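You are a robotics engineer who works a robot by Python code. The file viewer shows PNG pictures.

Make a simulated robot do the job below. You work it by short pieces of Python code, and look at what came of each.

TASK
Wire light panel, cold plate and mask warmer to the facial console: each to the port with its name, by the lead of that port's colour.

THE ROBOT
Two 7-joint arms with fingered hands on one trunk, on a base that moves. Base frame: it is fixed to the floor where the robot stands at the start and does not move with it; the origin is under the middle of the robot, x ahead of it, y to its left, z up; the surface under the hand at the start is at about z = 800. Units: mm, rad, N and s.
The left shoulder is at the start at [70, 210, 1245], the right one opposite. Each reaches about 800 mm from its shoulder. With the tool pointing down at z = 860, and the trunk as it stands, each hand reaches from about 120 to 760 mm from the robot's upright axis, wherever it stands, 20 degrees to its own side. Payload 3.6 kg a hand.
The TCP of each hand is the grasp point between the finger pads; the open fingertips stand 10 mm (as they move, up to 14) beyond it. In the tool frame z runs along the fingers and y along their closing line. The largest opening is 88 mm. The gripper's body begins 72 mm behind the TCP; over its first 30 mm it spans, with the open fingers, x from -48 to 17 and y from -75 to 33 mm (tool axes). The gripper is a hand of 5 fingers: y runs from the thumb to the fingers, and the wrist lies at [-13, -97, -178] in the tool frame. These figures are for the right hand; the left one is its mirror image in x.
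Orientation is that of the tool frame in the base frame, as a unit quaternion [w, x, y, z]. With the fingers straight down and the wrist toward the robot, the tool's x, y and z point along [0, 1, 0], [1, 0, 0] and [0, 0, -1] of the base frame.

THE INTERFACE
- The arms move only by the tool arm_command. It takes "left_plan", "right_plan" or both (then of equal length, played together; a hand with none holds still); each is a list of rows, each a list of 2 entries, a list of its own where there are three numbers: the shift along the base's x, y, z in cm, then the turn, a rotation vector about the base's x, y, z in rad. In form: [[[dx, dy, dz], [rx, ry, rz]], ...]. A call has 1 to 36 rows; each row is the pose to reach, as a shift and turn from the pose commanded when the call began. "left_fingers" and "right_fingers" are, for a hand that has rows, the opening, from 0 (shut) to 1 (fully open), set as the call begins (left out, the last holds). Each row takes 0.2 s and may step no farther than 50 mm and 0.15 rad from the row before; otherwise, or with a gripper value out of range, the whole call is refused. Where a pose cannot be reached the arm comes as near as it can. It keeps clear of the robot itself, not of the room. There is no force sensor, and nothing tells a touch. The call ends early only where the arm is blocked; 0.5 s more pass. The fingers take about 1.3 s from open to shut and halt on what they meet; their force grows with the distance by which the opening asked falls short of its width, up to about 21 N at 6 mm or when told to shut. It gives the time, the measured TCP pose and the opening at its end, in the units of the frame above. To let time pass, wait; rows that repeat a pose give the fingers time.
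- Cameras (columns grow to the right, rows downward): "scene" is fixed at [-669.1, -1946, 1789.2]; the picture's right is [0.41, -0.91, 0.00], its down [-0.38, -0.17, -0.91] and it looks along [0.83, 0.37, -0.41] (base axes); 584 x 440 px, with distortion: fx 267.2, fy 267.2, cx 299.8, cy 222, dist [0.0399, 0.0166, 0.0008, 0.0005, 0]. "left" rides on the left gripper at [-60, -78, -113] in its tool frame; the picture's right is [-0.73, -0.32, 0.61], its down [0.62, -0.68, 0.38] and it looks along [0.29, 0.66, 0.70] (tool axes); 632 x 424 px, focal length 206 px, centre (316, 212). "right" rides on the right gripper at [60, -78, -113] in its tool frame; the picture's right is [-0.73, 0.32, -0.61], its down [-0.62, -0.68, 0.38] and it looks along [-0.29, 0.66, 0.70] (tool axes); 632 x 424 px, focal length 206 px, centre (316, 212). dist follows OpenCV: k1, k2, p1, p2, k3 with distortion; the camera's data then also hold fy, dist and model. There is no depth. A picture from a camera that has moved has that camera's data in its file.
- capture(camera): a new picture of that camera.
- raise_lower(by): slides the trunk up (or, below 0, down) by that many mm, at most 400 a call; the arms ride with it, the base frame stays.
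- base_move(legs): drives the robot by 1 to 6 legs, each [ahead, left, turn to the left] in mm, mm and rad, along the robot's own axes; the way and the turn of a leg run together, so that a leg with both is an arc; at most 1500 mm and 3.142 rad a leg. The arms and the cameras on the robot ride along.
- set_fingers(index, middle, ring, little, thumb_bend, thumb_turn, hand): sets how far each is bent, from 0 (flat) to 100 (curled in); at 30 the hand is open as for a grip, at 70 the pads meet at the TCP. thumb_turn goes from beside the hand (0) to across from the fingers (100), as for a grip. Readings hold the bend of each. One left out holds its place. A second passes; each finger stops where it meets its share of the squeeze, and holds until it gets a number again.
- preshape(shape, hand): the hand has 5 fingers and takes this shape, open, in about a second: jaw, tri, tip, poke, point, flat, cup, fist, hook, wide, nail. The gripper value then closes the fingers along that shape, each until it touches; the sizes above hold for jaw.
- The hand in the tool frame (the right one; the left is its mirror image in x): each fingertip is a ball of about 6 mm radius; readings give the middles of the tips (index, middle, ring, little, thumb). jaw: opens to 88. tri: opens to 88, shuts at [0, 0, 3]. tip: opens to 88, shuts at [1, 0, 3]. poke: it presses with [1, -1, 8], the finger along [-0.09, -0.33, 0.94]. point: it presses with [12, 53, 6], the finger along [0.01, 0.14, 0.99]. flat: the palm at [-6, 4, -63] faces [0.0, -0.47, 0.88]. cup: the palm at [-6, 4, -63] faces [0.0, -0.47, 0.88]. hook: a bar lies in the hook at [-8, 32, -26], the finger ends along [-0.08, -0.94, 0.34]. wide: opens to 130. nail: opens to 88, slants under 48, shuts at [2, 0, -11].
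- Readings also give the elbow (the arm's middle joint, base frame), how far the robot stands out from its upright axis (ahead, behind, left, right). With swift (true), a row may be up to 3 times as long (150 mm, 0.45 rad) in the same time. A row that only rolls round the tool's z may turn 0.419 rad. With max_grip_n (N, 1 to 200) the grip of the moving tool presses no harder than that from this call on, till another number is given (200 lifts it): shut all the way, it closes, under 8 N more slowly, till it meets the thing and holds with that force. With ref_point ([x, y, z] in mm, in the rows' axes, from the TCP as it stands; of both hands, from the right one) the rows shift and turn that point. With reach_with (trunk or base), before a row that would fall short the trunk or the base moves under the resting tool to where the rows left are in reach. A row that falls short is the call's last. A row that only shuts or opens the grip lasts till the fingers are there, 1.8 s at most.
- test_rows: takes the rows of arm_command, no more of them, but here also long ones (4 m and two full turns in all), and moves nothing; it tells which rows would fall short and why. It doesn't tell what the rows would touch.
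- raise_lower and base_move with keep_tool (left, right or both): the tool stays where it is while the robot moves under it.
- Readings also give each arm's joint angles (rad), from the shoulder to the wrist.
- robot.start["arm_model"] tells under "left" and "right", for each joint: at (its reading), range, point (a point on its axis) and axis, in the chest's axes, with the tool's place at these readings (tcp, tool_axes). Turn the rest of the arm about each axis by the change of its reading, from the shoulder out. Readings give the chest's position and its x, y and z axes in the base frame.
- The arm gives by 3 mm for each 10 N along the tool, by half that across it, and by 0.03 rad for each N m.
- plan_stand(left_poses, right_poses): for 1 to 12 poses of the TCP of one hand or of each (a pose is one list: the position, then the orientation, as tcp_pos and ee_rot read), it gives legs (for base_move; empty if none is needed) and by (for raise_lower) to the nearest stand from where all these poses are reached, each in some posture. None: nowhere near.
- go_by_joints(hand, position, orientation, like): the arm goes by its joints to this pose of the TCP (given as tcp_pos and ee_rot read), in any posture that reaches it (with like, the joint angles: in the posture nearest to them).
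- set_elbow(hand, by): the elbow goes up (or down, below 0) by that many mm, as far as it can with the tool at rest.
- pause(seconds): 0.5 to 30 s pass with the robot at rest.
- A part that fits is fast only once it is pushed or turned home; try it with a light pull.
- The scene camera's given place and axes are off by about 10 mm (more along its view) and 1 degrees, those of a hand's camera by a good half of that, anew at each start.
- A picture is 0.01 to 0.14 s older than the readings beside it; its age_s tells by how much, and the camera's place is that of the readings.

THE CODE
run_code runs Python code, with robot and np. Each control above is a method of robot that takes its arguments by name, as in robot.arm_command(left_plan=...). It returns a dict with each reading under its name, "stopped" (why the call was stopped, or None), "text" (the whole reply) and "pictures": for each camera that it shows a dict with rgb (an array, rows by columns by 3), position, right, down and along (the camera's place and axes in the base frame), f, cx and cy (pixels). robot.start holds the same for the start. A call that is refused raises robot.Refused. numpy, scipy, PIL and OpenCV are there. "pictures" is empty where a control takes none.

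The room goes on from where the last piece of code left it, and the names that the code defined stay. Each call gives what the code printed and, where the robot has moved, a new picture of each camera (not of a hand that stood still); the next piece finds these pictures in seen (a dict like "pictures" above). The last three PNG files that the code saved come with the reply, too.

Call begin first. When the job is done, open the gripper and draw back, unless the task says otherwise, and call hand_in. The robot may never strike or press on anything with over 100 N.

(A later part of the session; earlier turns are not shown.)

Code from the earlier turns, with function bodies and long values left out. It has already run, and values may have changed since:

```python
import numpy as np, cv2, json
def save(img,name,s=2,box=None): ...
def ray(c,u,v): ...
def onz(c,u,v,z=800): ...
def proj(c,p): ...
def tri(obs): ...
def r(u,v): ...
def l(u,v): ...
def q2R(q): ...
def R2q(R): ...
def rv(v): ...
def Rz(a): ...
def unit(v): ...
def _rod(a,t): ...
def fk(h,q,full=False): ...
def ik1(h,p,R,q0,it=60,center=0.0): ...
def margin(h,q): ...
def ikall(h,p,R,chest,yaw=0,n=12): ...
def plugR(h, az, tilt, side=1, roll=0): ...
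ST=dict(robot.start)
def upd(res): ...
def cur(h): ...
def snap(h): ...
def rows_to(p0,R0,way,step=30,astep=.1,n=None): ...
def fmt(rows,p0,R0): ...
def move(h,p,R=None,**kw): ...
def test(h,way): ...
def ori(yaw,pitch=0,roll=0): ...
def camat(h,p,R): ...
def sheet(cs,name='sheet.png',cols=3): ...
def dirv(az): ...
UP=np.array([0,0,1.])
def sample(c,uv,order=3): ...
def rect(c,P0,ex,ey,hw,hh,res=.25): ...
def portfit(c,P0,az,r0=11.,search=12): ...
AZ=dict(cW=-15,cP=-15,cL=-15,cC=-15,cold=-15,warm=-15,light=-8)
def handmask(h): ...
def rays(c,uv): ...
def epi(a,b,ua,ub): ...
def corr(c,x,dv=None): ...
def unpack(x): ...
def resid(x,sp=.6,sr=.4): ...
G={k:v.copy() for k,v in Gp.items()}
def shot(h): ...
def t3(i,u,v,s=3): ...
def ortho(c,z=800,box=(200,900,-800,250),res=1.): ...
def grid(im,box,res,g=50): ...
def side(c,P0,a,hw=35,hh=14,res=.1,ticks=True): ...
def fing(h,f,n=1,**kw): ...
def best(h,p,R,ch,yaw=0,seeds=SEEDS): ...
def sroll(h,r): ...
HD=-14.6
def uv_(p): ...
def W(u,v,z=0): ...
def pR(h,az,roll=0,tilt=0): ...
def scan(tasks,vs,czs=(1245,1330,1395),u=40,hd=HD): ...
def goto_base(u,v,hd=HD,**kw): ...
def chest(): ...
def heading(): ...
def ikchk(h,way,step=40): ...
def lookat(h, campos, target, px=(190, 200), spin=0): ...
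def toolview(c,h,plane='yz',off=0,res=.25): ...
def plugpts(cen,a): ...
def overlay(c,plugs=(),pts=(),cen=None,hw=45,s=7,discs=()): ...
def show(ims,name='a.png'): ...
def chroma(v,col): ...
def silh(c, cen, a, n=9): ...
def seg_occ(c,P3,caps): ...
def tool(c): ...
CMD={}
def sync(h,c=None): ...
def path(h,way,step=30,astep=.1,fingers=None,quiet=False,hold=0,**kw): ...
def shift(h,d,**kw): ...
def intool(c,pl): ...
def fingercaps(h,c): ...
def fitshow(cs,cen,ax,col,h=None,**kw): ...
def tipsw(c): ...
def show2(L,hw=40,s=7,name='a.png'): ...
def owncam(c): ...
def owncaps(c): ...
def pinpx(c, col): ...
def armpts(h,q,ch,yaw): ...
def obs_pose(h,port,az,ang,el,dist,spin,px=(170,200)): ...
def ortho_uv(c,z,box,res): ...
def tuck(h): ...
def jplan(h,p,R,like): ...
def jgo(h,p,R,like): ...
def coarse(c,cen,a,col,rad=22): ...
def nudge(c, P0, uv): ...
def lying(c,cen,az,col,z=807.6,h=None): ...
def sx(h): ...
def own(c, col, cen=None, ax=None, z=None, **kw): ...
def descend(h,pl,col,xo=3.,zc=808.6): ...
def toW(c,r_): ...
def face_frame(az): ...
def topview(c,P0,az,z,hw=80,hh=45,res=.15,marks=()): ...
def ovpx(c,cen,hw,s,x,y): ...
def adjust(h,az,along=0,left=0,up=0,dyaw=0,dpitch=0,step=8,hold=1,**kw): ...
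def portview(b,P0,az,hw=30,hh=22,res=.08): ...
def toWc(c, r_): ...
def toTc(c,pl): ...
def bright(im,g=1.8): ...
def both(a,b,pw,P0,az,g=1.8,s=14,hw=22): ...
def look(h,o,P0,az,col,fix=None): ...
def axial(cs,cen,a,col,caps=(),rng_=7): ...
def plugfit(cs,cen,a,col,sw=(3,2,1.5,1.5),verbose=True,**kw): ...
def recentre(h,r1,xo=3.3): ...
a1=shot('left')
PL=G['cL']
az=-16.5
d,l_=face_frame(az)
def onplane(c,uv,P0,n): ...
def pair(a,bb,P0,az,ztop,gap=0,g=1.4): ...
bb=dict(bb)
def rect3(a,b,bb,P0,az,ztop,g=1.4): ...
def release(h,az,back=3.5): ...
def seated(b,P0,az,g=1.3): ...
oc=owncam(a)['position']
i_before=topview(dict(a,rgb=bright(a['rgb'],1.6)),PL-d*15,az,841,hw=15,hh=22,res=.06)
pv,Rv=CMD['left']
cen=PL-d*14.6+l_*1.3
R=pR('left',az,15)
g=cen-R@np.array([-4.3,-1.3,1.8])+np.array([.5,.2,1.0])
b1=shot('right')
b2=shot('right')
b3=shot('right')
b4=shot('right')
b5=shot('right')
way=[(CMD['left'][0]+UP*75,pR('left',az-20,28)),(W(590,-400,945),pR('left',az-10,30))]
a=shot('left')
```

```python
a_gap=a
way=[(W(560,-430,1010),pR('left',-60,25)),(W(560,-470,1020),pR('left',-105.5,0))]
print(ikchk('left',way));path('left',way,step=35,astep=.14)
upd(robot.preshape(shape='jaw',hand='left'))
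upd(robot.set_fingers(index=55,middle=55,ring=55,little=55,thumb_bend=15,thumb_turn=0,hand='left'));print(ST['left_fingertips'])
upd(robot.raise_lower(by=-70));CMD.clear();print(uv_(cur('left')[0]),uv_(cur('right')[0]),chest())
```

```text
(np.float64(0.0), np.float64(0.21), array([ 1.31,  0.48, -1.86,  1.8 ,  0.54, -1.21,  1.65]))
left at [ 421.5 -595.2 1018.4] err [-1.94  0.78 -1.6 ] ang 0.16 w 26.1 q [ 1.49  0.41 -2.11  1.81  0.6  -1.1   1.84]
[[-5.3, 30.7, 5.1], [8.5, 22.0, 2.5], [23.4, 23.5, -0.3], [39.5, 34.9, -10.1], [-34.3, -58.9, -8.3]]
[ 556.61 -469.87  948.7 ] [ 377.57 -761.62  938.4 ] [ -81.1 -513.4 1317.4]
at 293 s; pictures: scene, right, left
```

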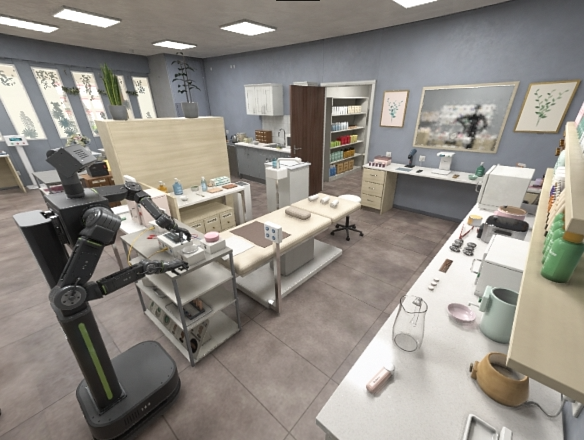

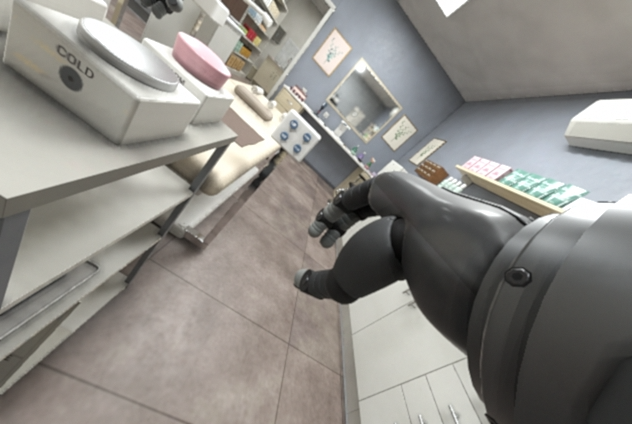

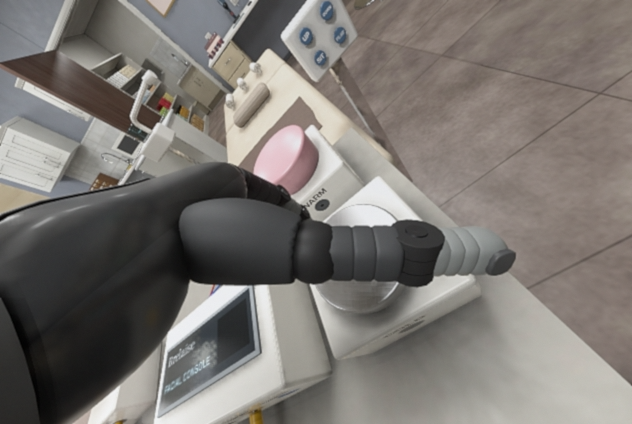

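```python
upd(robot.set_fingers(index=55,middle=55,ring=55,little=55,thumb_bend=15,thumb_turn=0,hand='left'));print(ST['left_fingertips'],ST['left_bend'])
p,R=lookat('right',W(500,-800,940),W(650,-480,860),spin=-30,px=(150,200))
print(uv_(p),uv_(p+R@[-13,-97,-178]),ikchk('right',[(p,R)]))
move('right',p,R,step=45,astep=.14,hold=1)
print(ST['left_fingertips'],ST['left_bend'])
```

```text
[[-5.3, 23.2, 3.5], [8.5, 22.0, 2.5], [23.4, 23.5, -0.3], [38.6, 37.3, -10.7], [-87.0, -41.8, -59.2]] [55.0, 55.0, 55.0, 41.0, 12.0, 17.0]
[ 636.1  -737.75  932.63] [ 512.78 -897.6   955.01] (np.float64(0.0), np.float64(0.52), array([ 0.68,  0.71, -1.22,  0.9 ,  0.28,  0.89,  0.81]))
right at [ 428.3 -870.6  935.9] err [-1.3   3.67  3.27] ang 0.35 w 24.7 q [ 0.65  0.74 -1.19  0.97  0.27  0.86  0.8 ]
[[-5.3, 23.2, 3.5], [8.5, 22.0, 2.5], [23.4, 23.5, -0.3], [35.3, 28.4, -9.7], [-91.0, -34.0, -71.8]] [55.0, 55.0, 55.0, 51.0, 15.0, 4.0]
at 298 s; pictures: scene, right, left
```

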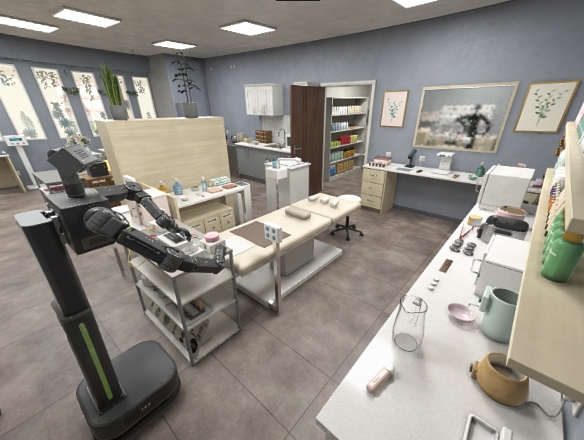

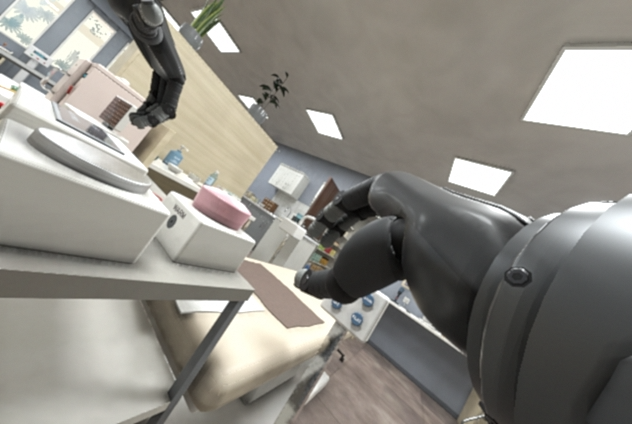

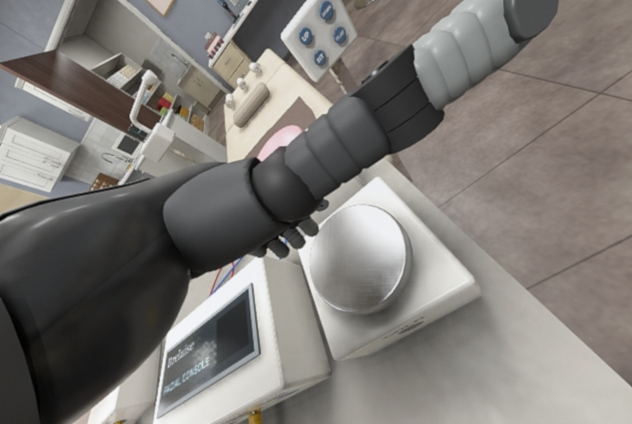

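```python
dc,lc=face_frame(-15.8);Rh=pR('left',-105.8,0)
back=G['warm']-dirv(-15.3)*50.6+lc*-19.5;back[2]=848
g=back+dc*12-Rh@np.array([9,23,2.])
sync('left')
move('left',g+UP*50,Rh,step=20,hold=1)
b0=shot('right')
move('left',g,Rh,step=10,hold=1)
b1=shot('right')
move('left',g-dc*18,Rh,step=3,hold=1)
b2=shot('right');print(ST['left_fingertips'])
show([overlay(b0 if 0 else b,[],cen=back-dc*20+UP*10,hw=75,s=4) for b in (b0,b1,b2)])
```

```text
left at [ 490.9 -629.6  900.2] err [ 0.19 -1.44  0.2 ] ang 0.37 w 112.4 q [ 1.39  0.25 -2.11  1.36  0.69 -0.87  1.68]
left at [ 492.7 -628.9  849.8] err [ 1.99 -0.74 -0.2 ] ang 0.39 w 112.4 q [ 1.24  0.21 -2.06  1.18  0.61 -0.8   1.64]
left at [ 478.5 -624.6  849.9] err [ 5.11 -1.34 -0.1 ] ang 0.43 w 112.8 q [ 1.24  0.25 -2.06  1.28  0.55 -0.85  1.7 ]
[[-4.6, 22.5, 3.9], [10.2, 23.2, 3.0], [24.2, 22.3, -0.3], [34.4, 26.3, -9.3], [-91.0, -34.0, -71.8]]
at 304 s; pictures: scene, left, a.png
```

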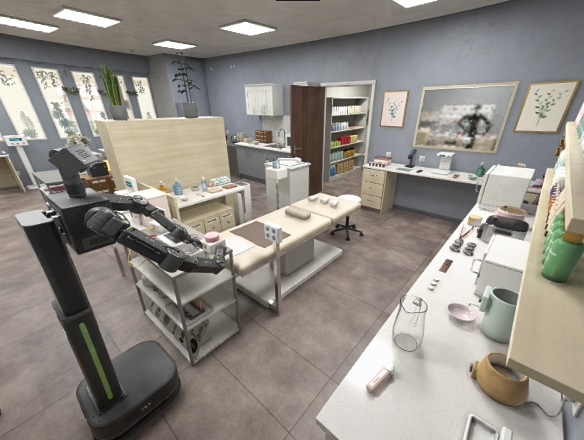

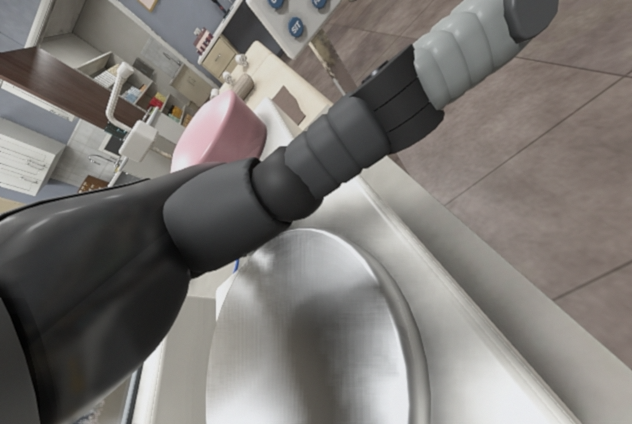

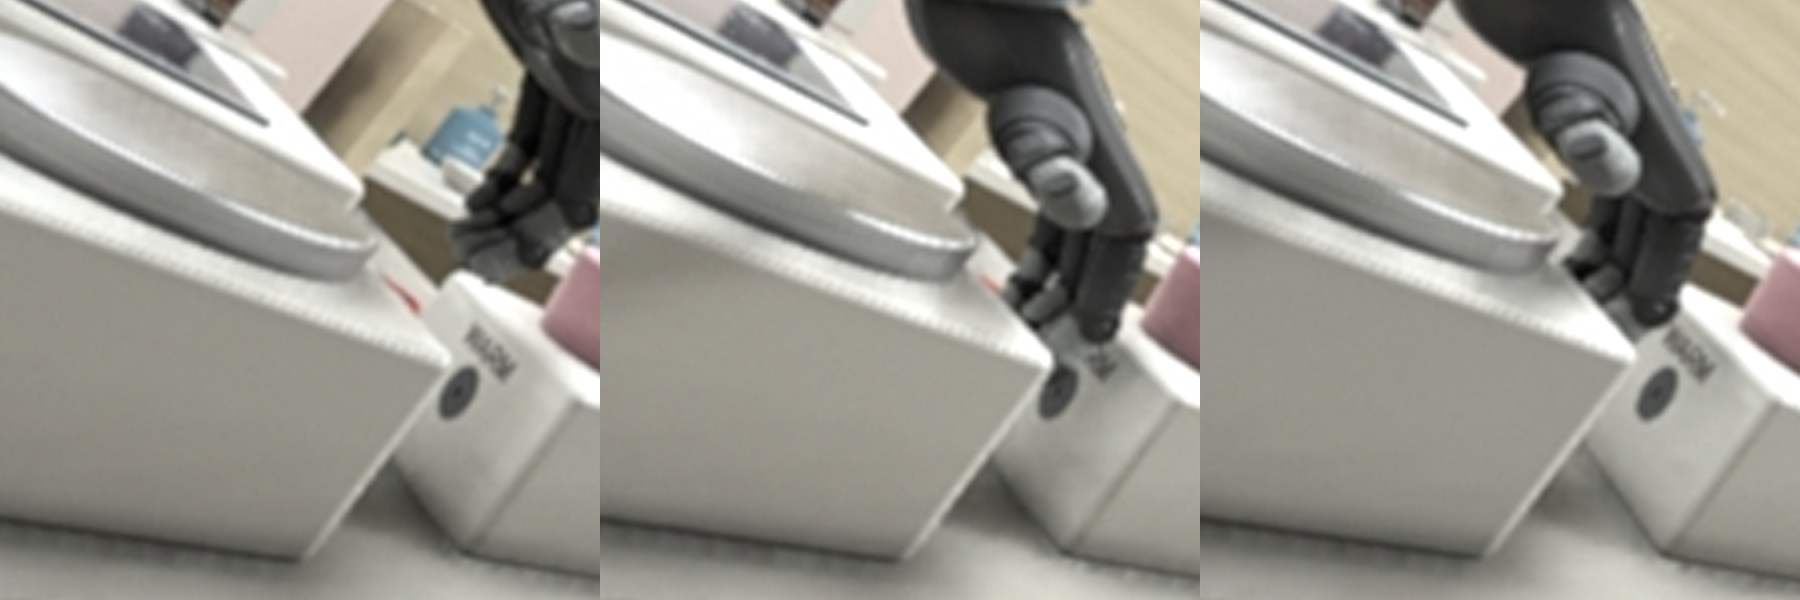

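```python
move('left',g-dc*49,Rh,step=3,hold=1)
b3=shot('right')
path('left',[(g-dc*38,Rh),(g-dc*38+UP*90,Rh)],step=15,hold=1)
upd(robot.preshape(shape='tri',hand='left'));fing('left',.2)
way=[(W(590,-400,945),pR('left',-40,30))];print(ikchk('left',way));path('left',way,step=30,astep=.14,hold=1)
a=shot('left');print(uv_(a['position']))
show([topview(c,G['warm']-dirv(-15.3)*110,-15.3,872,hw=100,hh=130,res=.35) for c in (a_gap,a)])
```

```text
left at [ 447.7 -614.2  849.5] err [ 4.14  0.62 -0.5 ] ang 0.32 w 110.7 q [ 1.22  0.3  -2.05  1.43  0.47 -0.94  1.77]
left at [ 454.6 -618.4  939.8] err [ 0.46 -0.58 -0.2 ] ang 0.4 w 107.6 q [ 1.42  0.37 -2.01  1.63  0.64 -1.05  1.69]
(np.float64(0.0), np.float64(0.2), array([ 1.43,  0.49, -1.92,  1.4 ,  1.4 , -1.21,  2.13]))
left at [ 471.9 -535.2  944.9] err [ 1.78  0.6  -0.1 ] ang 0.56 w 17.5 q [ 1.41  0.5  -1.88  1.41  1.38 -1.23  2.12]
[ 643.55 -431.31 1068.79]
at 314 s; pictures: scene, left, a.png
```

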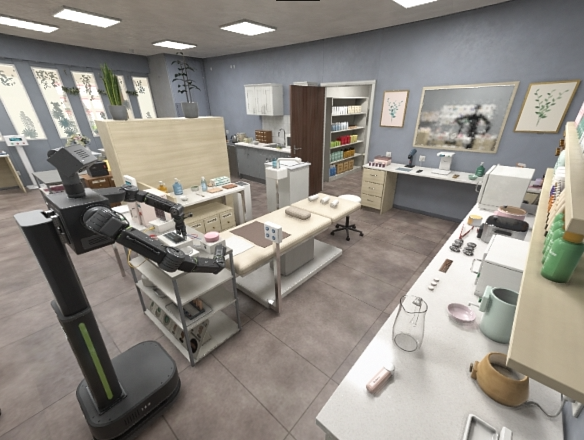

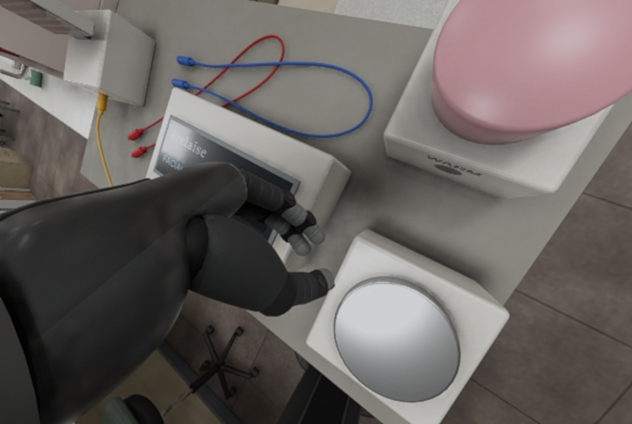

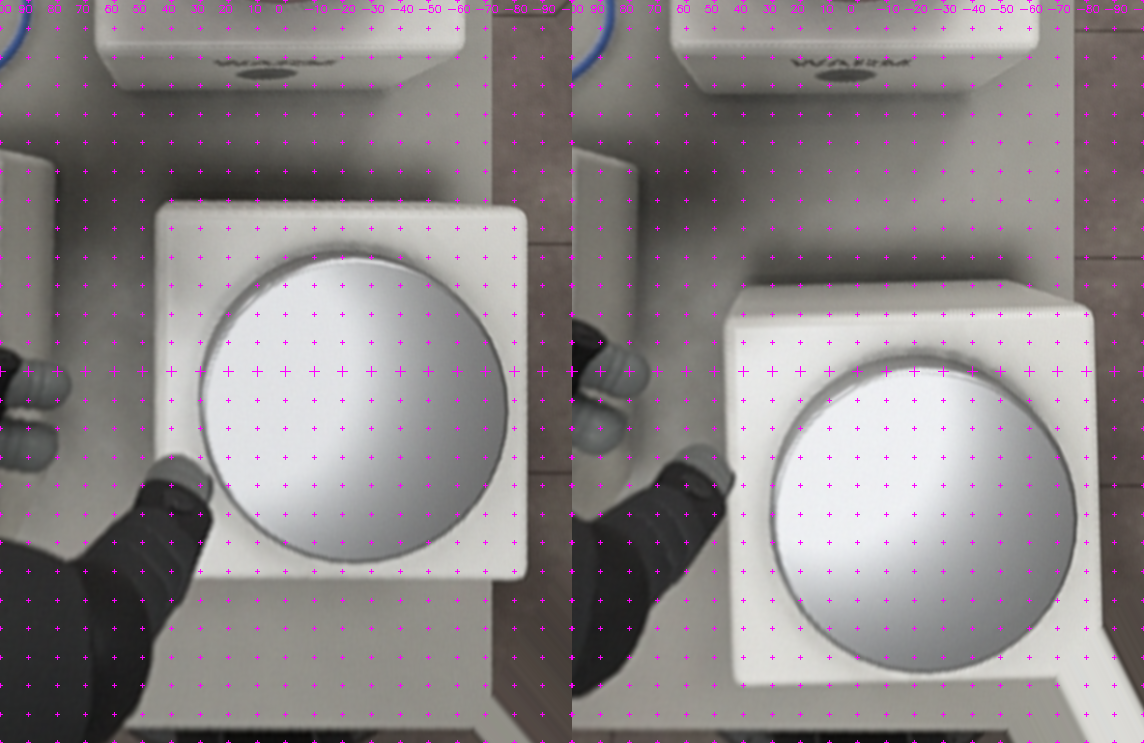

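```python
G0={k:v.copy() for k,v in G.items()}
G['cold']=G0['cold']-dc*37.5+lc*-1.5;AZ['cold']=-14.0
move('left',W(520,-350,1020),pR('left',-80,10),step=40,astep=.14)
pt=W(440,-250,1050);Rt=ori(HD,25,0)
q1=jplan('left',pt,Rt,[-.3,.5,-.3,2.2,-.3,-.8,.6])
jgo('left',pt,Rt,q1)
move('right',W(450,-760,1050),ori(HD,25,0),step=45,astep=.14)
```

```text
left at [ 415.4 -468.4 1020.8] err [0.42 1.37 0.8 ] ang 0.29 w 17.5 q [ 1.76  0.76 -2.15  2.09  0.98 -1.25  1.94]
target q [-0.57  0.88  0.08  2.48  0.03 -0.85  0.87] err 32.2 margin 0.03
[[ 519. -350. 1023.  364. -117. 1344.  491. -427. 1148.]
 [ 483. -442. 1007.  358. -115. 1262.  439. -477. 1146.]
 [ 465. -488. 1019.  324. -110. 1188.  407. -487. 1157.]
 [ 470. -483. 1033.  266. -102. 1134.  393. -464. 1160.]
 [ 481. -429. 1035.  194.  -92. 1105.  382. -420. 1148.]
 [ 479. -341. 1029.  117.  -80. 1106.  365. -363. 1125.]
 [ 457. -242. 1034.   47.  -68. 1135.  337. -299. 1103.]]
Traceback (most recent call last):
  File "code87", line 7, in <module>
    jgo('left',pt,Rt,q1)
    ~~~^^^^^^^^^^^^^^^^^
  File "code43", line 11, in jgo
    res=upd(robot.go_by_joints(hand=h,position=[float(x) for x in p],orientation=R2q(R),like=[float(x) for x in like]))
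            ~~~~~~~~~~~~~~~~~~^^^^^^^^^^^^^^^^^^^^^^^^^^^^^^^^^^^^^^^^^^^^^^^^^^^^^^^^^^^^^^^^^^^^^^^^^^^^^^^^^^^^^^^^
Refused: it found no way there; nothing moved
at 316 s; pictures: scene, left
```

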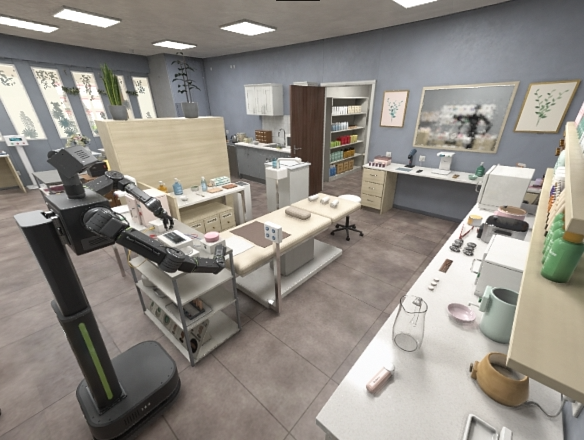

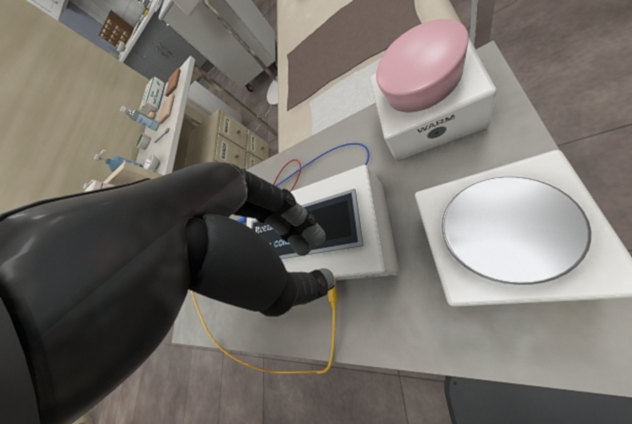

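```python
pt=W(490,-280,1030);Rt=ori(HD,30,0)
q1=jplan('left',pt,Rt,[-.3,.5,-.3,2.2,-.3,-.8,.6])
jgo('left',pt,Rt,q1)
move('right',W(500,-760,1030),ori(HD,30,0),step=45,astep=.14)
for cz in (1220,1260):
  for v in (90,150):
    print(cz,v,[(round(m,2),q) for m,q in best('right',W(691,-9,809),pR('right',84,0),W(62,v,cz),HD)[:4]])
```

```text
target q [-0.35  0.62 -0.1   2.42 -0.1  -0.9   0.69] err 0.0 margin 0.1
[[ 519. -350. 1023.  364. -117. 1344.  491. -427. 1148.]
 [ 488. -450. 1011.  368. -126. 1268.  436. -488. 1146.]
 [ 470. -515. 1027.  346. -132. 1194.  399. -513. 1159.]
 [ 475. -530. 1051.  300. -135. 1129.  385. -506. 1168.]
 [ 497. -491. 1061.  234. -135. 1083.  384. -473. 1159.]
 [ 510. -403. 1050.  153. -134. 1061.  384. -417. 1130.]
 [ 490. -280. 1030.   68. -131. 1067.  366. -340. 1089.]]
left [ 491.07 -279.34 1029.4 ] err [ 1.2   0.37 -0.6 ] [-0.36  0.6  -0.09  2.42 -0.09 -0.89  0.67]
right at [ 293.1 -860.2 1028.9] err [ 0.82  1.29 -1.1 ] ang 0.39 w 24.7 q [-0.29  0.36  0.    2.37  0.07 -0.89  0.3 ]
1220 90 [(np.float64(0.59), array([ 1.04,  0.41, -1.46,  1.18,  0.64, -0.83,  0.91])), (np.float64(0.5), array([ 1.26,  0.4 , -1.86,  1.18, -2.36,  0.68, -1.99])), (np.float64(0.5), array([ 0.88,  0.38, -1.16,  1.18,  0.53, -0.91,  0.74])), (np.float64(0.43), array([ 0.75,  0.3 , -0.88,  1.18,  0.4 , -0.98,  0.56]))]
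1220 150 [(np.float64(0.66), array([ 1.04,  0.55, -1.46,  1.22,  0.72, -0.76,  0.83])), (np.float64(0.55), array([ 0.86,  0.5 , -1.12,  1.22,  0.61, -0.86,  0.64])), (np.float64(0.53), array([ 1.25,  0.54, -1.83,  1.22, -2.33,  0.63, -2.1 ])), (np.float64(0.47), array([ 0.73,  0.42, -0.85,  1.22,  0.5 , -0.94,  0.48]))]
1260 90 [(np.float64(0.68), array([ 0.97,  0.35, -1.44,  1.04,  0.6 , -0.73,  0.88])), (np.float64(0.6), array([ 0.83,  0.31, -1.13,  1.04,  0.48, -0.81,  0.69])), (np.float64(0.55), array([ 0.71,  0.24, -0.86,  1.04,  0.36, -0.87,  0.53])), (np.float64(0.53), array([ 0.68,  0.21, -0.77,  1.04,  0.31, -0.88,  0.47]))]
1260 150 [(np.float64(0.75), array([ 0.98,  0.48, -1.45,  1.09,  0.69, -0.67,  0.8 ])), (np.float64(0.65), array([ 0.81,  0.44, -1.1 ,  1.09,  0.57, -0.77,  0.6 ])), (np.float64(0.58), array([ 0.69,  0.36, -0.82,  1.09,  0.47, -0.84,  0.43])), (np.float64(0.55), array([ 0.64,  0.31, -0.7 ,  1.09,  0.41, -0.86,  0.34]))]
at 322 s; pictures: scene, right, left
```

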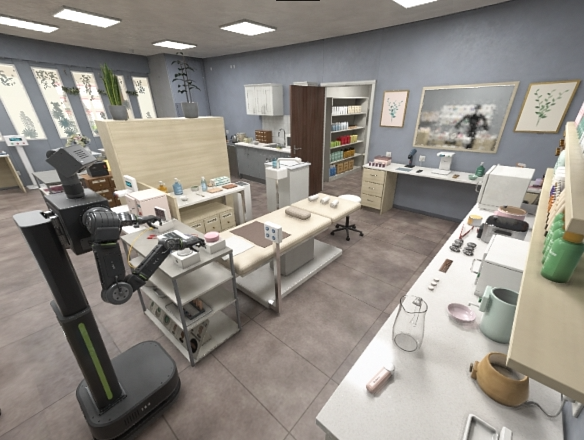

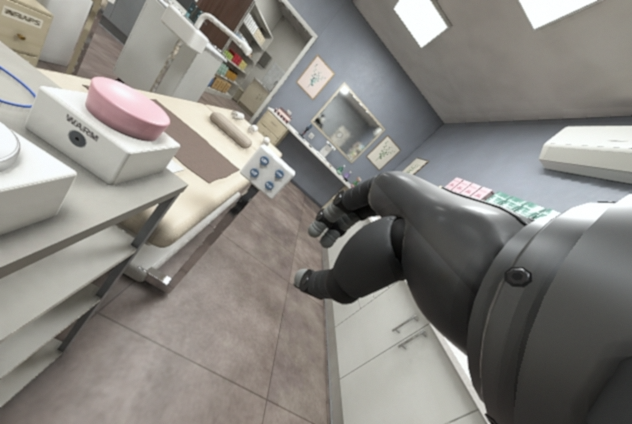

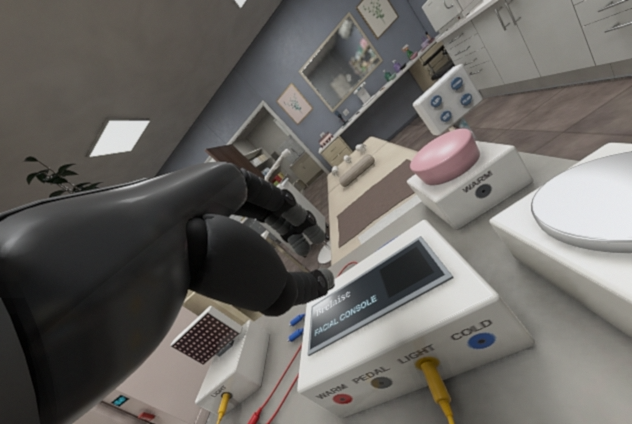

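```python
goto_base(60,90);upd(robot.raise_lower(by=-35));CMD.clear()
print(uv_(cur('left')[0]),uv_(cur('right')[0]),chest())
pt=W(670,-15,940);Rt=pR('right',84,0)
q1=jplan('right',pt,Rt,[1.25,.45,-1.7,1.4,.9,-.9,1.0])
```

```text
base [63.55 98.4 ] -15.2 out [486.0, 267.0, 452.0, 382.0]
[500.44 338.89 995.3 ] [ 511.31 -142.83  995.6 ] [  84.4   82.2 1282.8]
target q [ 1.17  0.56 -1.5   1.46  0.72 -0.96  0.97] err 0.0 margin 0.45
[[ 510. -140.  996.   69. -216. 1000.  385.  -81. 1055.]
 [ 550.  -45.  992.  138. -219.  996.  420.  -21. 1064.]
 [ 569.   32.  987.  205. -224. 1009.  445.   31. 1071.]
 [ 580.   79.  973.  264. -228. 1035.  466.   67. 1069.]
 [ 596.   87.  952.  315. -234. 1075.  493.   82. 1060.]
 [ 626.   55.  936.  353. -241. 1123.  531.   71. 1051.]
 [ 670.  -15.  940.  379. -250. 1178.  584.   33. 1053.]]
at 327 s; pictures: scene, right, left
```

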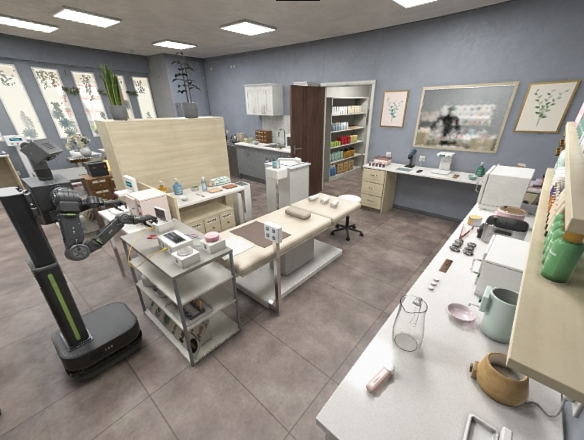

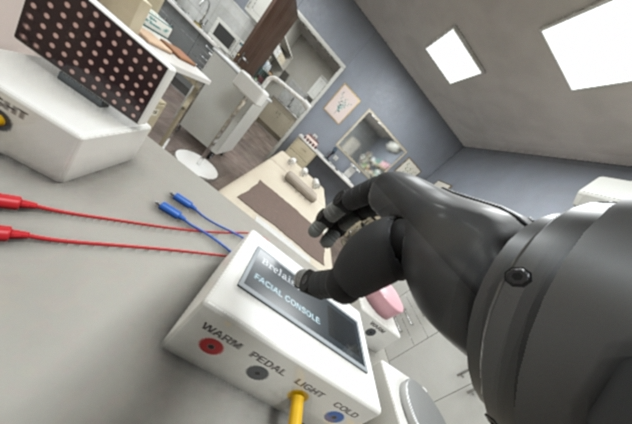

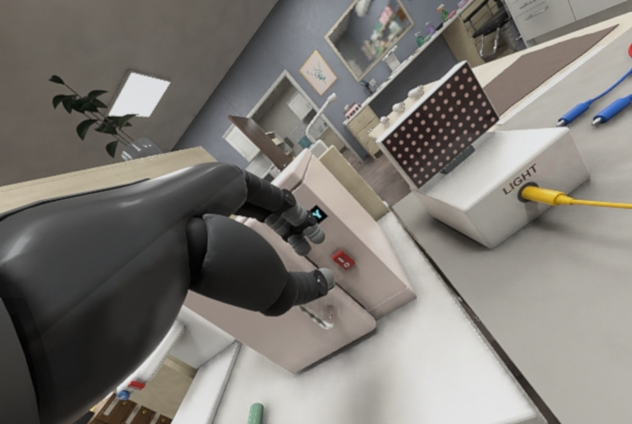

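```python
move('right',W(670,-10,900),pR('right',84,0),step=30,astep=.12)
upd(robot.set_elbow(hand='right',by=120));print(np.array(ST['right_joint angles']),ST['right_elbow'])
fing('right',.28)
a=shot('right');sync('right',a)
pb2=lying(a,[668,-176,807],84,'b',h='right');pb1=lying(a,[710,-183,807],84,'b',h='right');print(uv_(pb2[0]),uv_(pb1[0]))
show([overlay(a,[pb2,pb1],hw=50,s=7)])
```

```text
right at [ 644.6 -175.4  899.7] err [-1.24  3.16 -0.3 ] ang 0.28 w 24.7 q [ 0.56  0.2  -0.54  1.4   0.23 -1.18  0.35]
[ 1.12  0.52 -1.53  1.4   0.65 -0.9   1.02] [305.1, -323.8, 1160.3]
plug [ 669.21 -174.2   807.6 ] az 80.8 el 0.0 n 24 rms 0.34 bias -0.03 
plug [ 708.73 -180.92  807.6 ] az 80.1 el -0.0 n 24 rms 0.38 bias 0.05 
[691.51   0.11 807.6 ] [731.45   3.57 807.6 ]
at 333 s; pictures: scene, right, a.png
```

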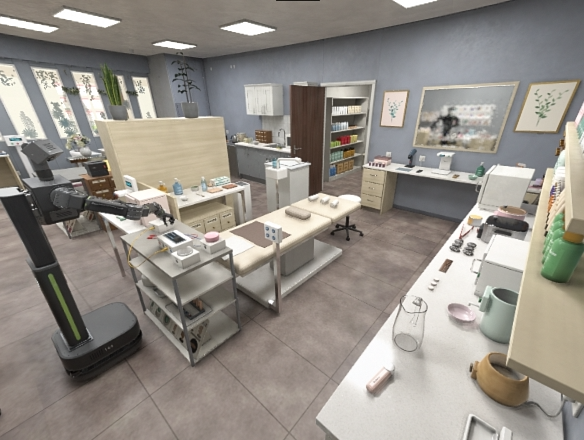

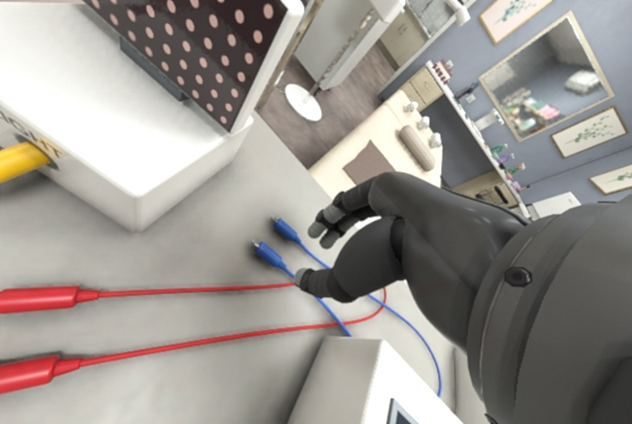

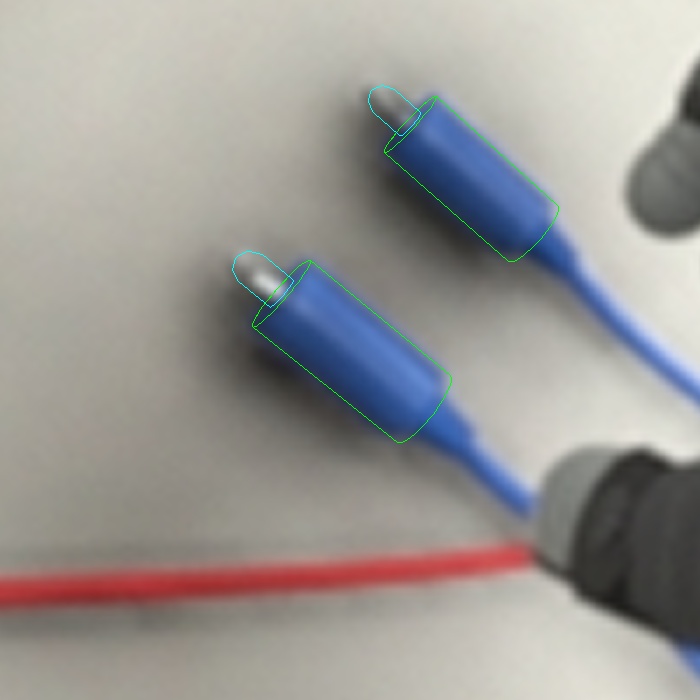

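```python
a,r1=descend('right',pb2,'b')
if abs(r1[0][0]-3.3)>1 or abs(r1[0][1]+1)>1:
    recentre('right',r1);a=shot('right');r1=own(a,'b',z=1.5,flat=True)
print(cur('right')[0],CMD['right'][0])
show([overlay(owncam(a),[r1])])
```

```text
plug [ 669.89 -175.17  807.6 ] az 79.9 el 0.0 n 20 rms 0.42 bias 0.28 
  hover [ 3.83  0.68 15.85] [ 1.    0.02 -0.  ]
right at [ 670.  -177.   810.3] err [-0.02 -0.47  2.13] ang 0.23 w 24.1 q [ 1.    0.29 -1.55  0.95  0.6  -0.69  1.02]
  own [ 3.58 -2.72  1.5 ] yaw 0.4 pitch 0.0 w 24.1
  own [ 2.82 -0.41  1.5 ] yaw 0.0 pitch 0.0 w 25.6
[ 667.5 -175.4  809.9] [ 668.38 -175.96  808.17]
at 338 s; pictures: scene, right, a.png
```

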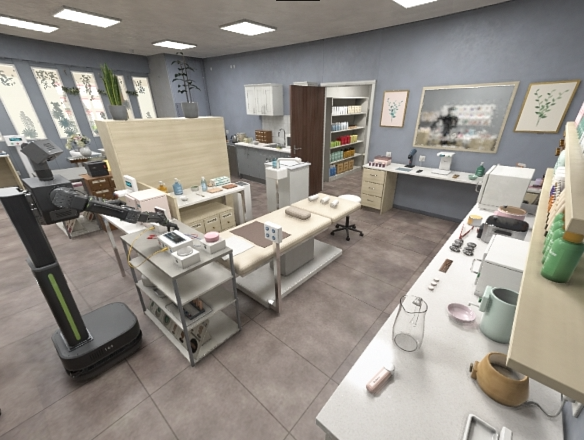

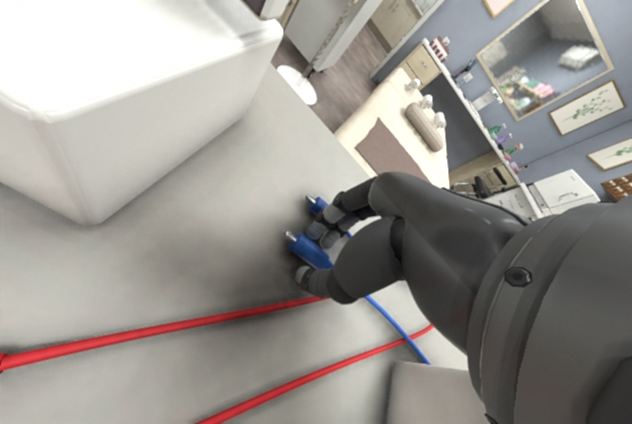

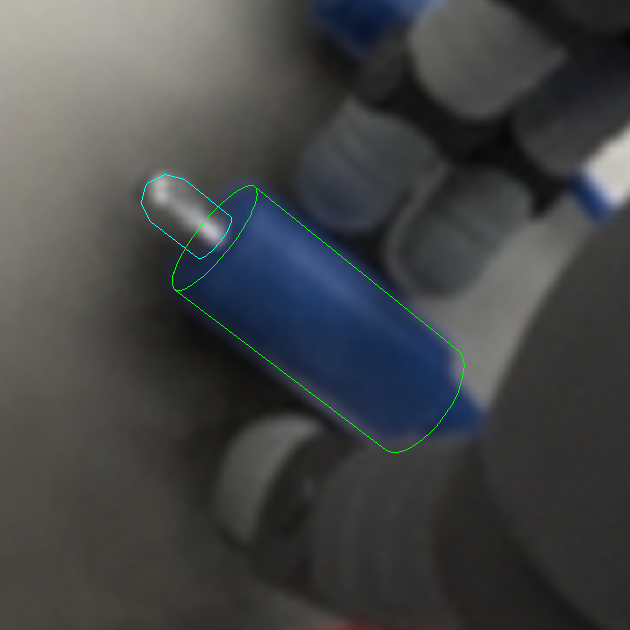

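```python
p,R=lookat('left',W(400,290,980),W(640,-120,830),px=(170,200),spin=25)
print(uv_(p),uv_(p+R@[13,-97,-178]),ikchk('left',[(p,R)]))
move('left',p,R,step=40,astep=.14)
fing('right',0,n=2,max_grip_n=12)
a0=shot('right');r0=own(a0,'b',z=1.5)
shift('right',[0,0,30],step=8,hold=1)
a1=shot('right');r1=own(a1,'b',z=1.5)
show([overlay(owncam(a0),[r0],s=6),overlay(owncam(a1),[r1],s=6)])
```

```text
[537.05 237.33 950.07] [409.06 387.39 998.68] (np.float64(0.0), np.float64(0.64), array([ 0.14,  0.95, -0.73,  1.87,  0.28,  0.16,  0.66]))
left at [580.1  95.4 949.8] err [ 0.57  1.1  -0.27] ang 0.26 w 17.4 q [ 0.12  0.95 -0.72  1.88  0.3   0.16  0.63]
Traceback (most recent call last):
  File "code92", line 6, in <module>
    a0=shot('right');r0=own(a0,'b',z=1.5)
                        ~~~^^^^^^^^^^^^^^
  File "code46", line 8, in own
    r_=plugfit([o],cen,ax,col,zfix=z,caps=owncaps(c),verbose=False,sw=(4,3,2,1.5,1.5),**kw)
  File "code67", line 16, in plugfit
    cen,a=_pf(cs,cen,a,col,sw=sw[:2],verbose=False,**kw)
          ~~~^^^^^^^^^^^^^^^^^^^^^^^^^^^^^^^^^^^^^^^^^^^
  File "code45", line 33, in plugfit
    x=np.linalg.lstsq(np.vstack([A*wt[:,None]/.25,np.diag(1/pr)]),np.r_[B*wt/.25,-x0/pr],rcond=None)[0]
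                      ~~~~~~~~~^^^^^^^^^^^^^^^^^^^^^^^^^^^^^^^^^^
ValueError: all the input array dimensions except for the concatenation axis must match exactly, but along dimension 1, the array at index 0 has size 0 and the array at index 1 has size 9
at 342 s; pictures: scene, right, left
```

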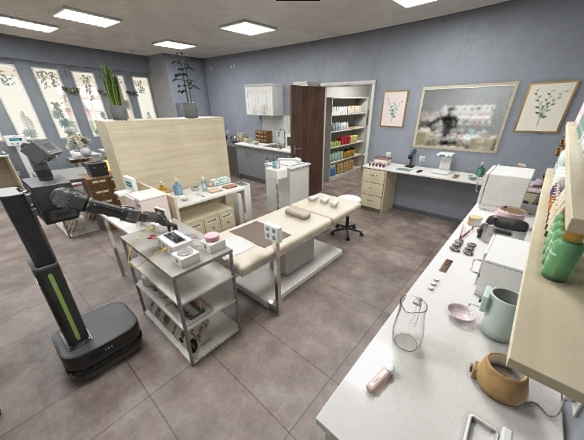

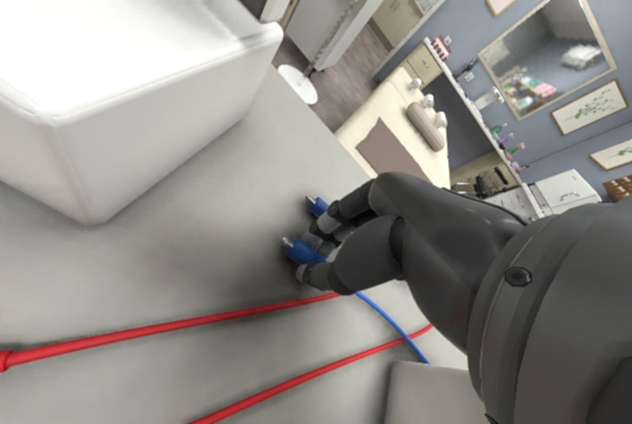

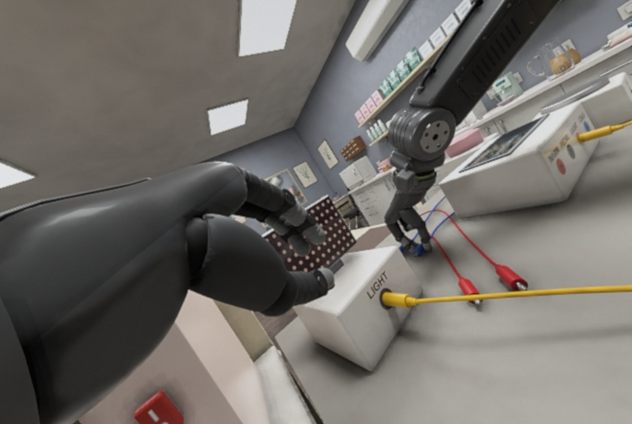

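```python
def own(c,col,cen=None,ax=None,z=1.5,**kw):
    h=c['h'];o=owncam(c);s=sx(h);tp=np.array(c['tips'])
    if cen is None: cen=np.array([3*s,(tp[0,1]+tp[1,1])/4+tp[4,1]/2,z])
    ax=np.array([s,0,0.]) if ax is None else ax
    try: r_=plugfit([o],cen,ax,col,zfix=z,caps=owncaps(c),verbose=False,sw=(6,4,2,1.5,1.5),**kw)
    except Exception as e: print('fit failed');r_=(np.array(cen),ax)
    print('  own',r_[0],'yaw %.1f pitch %.1f'%(np.degrees(np.arcsin(r_[1][1])),-np.degrees(np.arcsin(r_[1][2]))),'w',ST[h+'_width'],tp[[0,1,4]].ravel())
    return r_
r0=own(a0,'b');print(ST['right_bend'],cur('right')[0])
show([overlay(owncam(dict(a0,rgb=bright(a0['rgb']))),[r0],s=8,pts=np.array(a0['tips'])[[0,1,4]])])
```

```text
own [ 3.52 -5.39  1.64] yaw -8.8 pitch 11.3 w 2.6 [  7.6   6.4   4.   -6.9   7.2   4.3   0.7 -17.1   3.5]
[67.0, 68.0, 95.0, 96.0, 67.0, 100.0] [ 667.3 -176.4  811. ]
at 342 s; pictures: a.png
```

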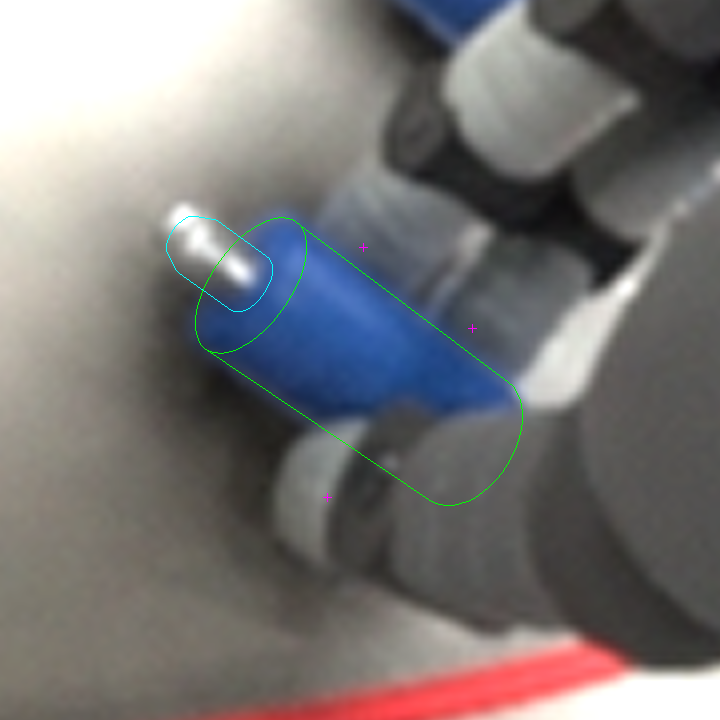

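```python
shift('right',[0,0,2.5],hold=3)
a0=shot('right');r0=own(a0,'b')
shift('right',[0,0,28],step=7,hold=1)
a1=shot('right');r1=own(a1,'b')
show([overlay(owncam(dict(c,rgb=bright(c['rgb'],1.5))),[r_],s=7,pts=np.array(c['tips'])[[0,1,4]]) for c,r_ in((a0,r0),(a1,r1))])
```

```text
right at [ 667.2 -175.3  809.8] err [-1.18  0.66 -0.87] ang 0.18 w 5.4 q [ 1.    0.31 -1.55  0.98  0.58 -0.7   1.03]
  own [ 2.6  -3.76  1.62] yaw -5.9 pitch 7.2 w 5.4 [  7.1   7.6   3.1  -7.8   7.8   2.8  -0.9 -13.7   2.6]
right at [ 668.5 -176.2  839.5] err [ 0.12 -0.24  0.83] ang 0.18 w 5.3 q [ 1.03  0.36 -1.53  1.09  0.59 -0.78  1.03]
  own [ 2.56 -3.59  1.51] yaw -4.2 pitch 5.2 w 5.3 [  7.1   7.6   3.1  -7.8   7.8   2.8  -0.9 -13.7   2.6]
at 344 s; pictures: scene, right, a.png
```

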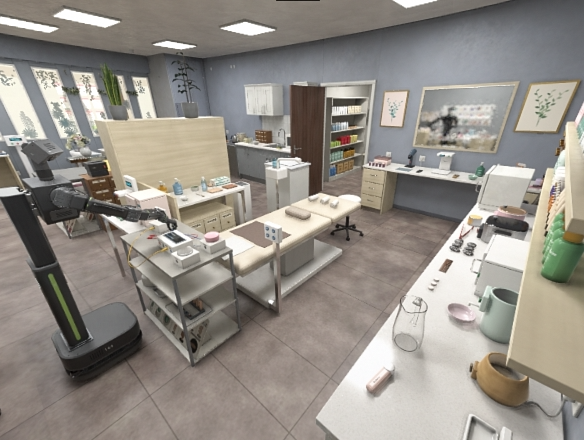

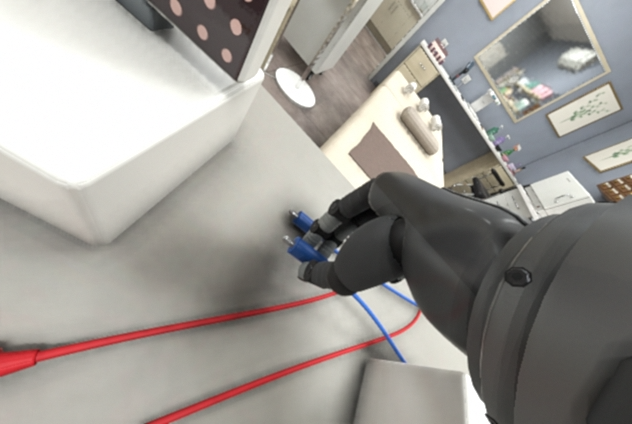

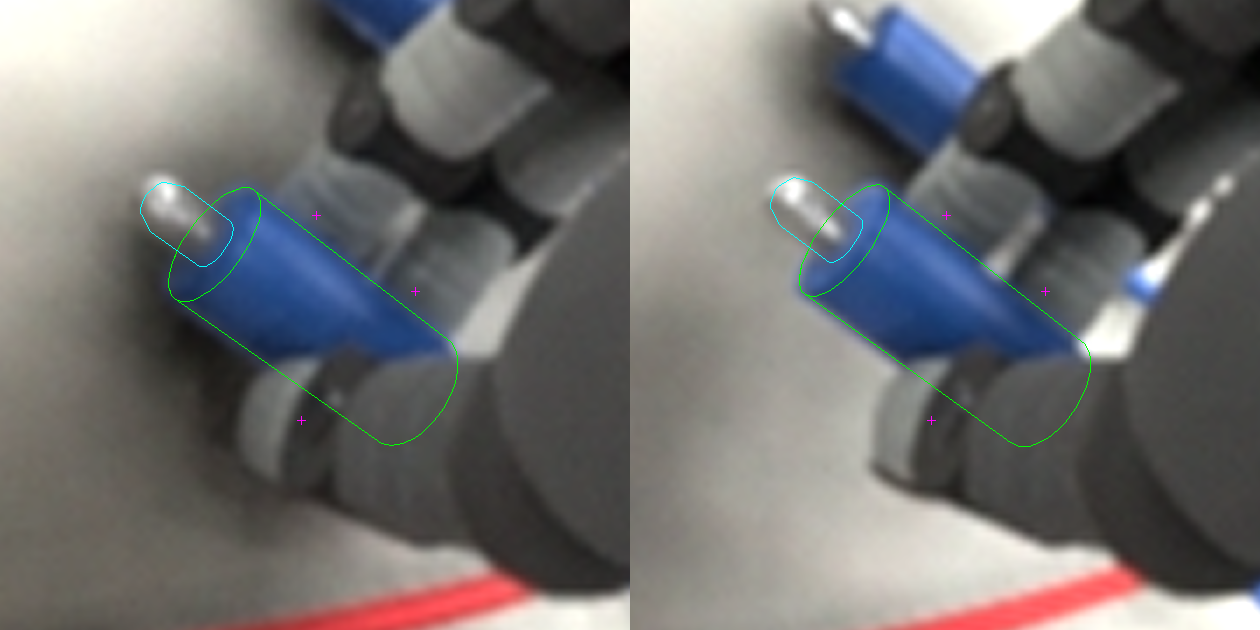

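```python
upd(robot.raise_lower(by=105));CMD.clear()
a0=shot('right');r0=own(a0,'b')
way=[(W(590,-70,945),pR('right',45,10))];print(ikchk('right',way))
path('right',way,step=25,astep=.12)
a1=shot('right');r1=own(a1,'b');b=shot('left')
show([overlay(owncam(dict(c,rgb=bright(c['rgb'],1.3))),[r_],s=7,pts=np.array(c['tips'])[[0,1,4]]) for c,r_ in((a0,r0),(a1,r1))])
```

```text
own [ 3.07 -3.14  1.54] yaw -13.9 pitch 16.5 w 5.1 [  7.1   7.6   3.1  -7.1   7.8   4.1  -0.9 -13.7   2.6]
(np.float64(0.0), np.float64(0.17), array([ 1.03,  0.61, -1.59,  1.52,  0.63, -1.25,  1.68]))
right at [ 551.  -216.7  948.7] err [-2.3  -0.24  3.7 ] ang 0.33 w 5.5 q [ 0.92  0.6  -1.43  1.54  0.54 -1.31  1.61]
  own [ 1.94 -3.51  1.61] yaw 4.2 pitch -5.6 w 5.5 [  7.1   7.6   3.1  -8.3   8.1   4.2  -0.9 -13.7   2.6]
at 349 s; pictures: scene, right, left, a.png
```

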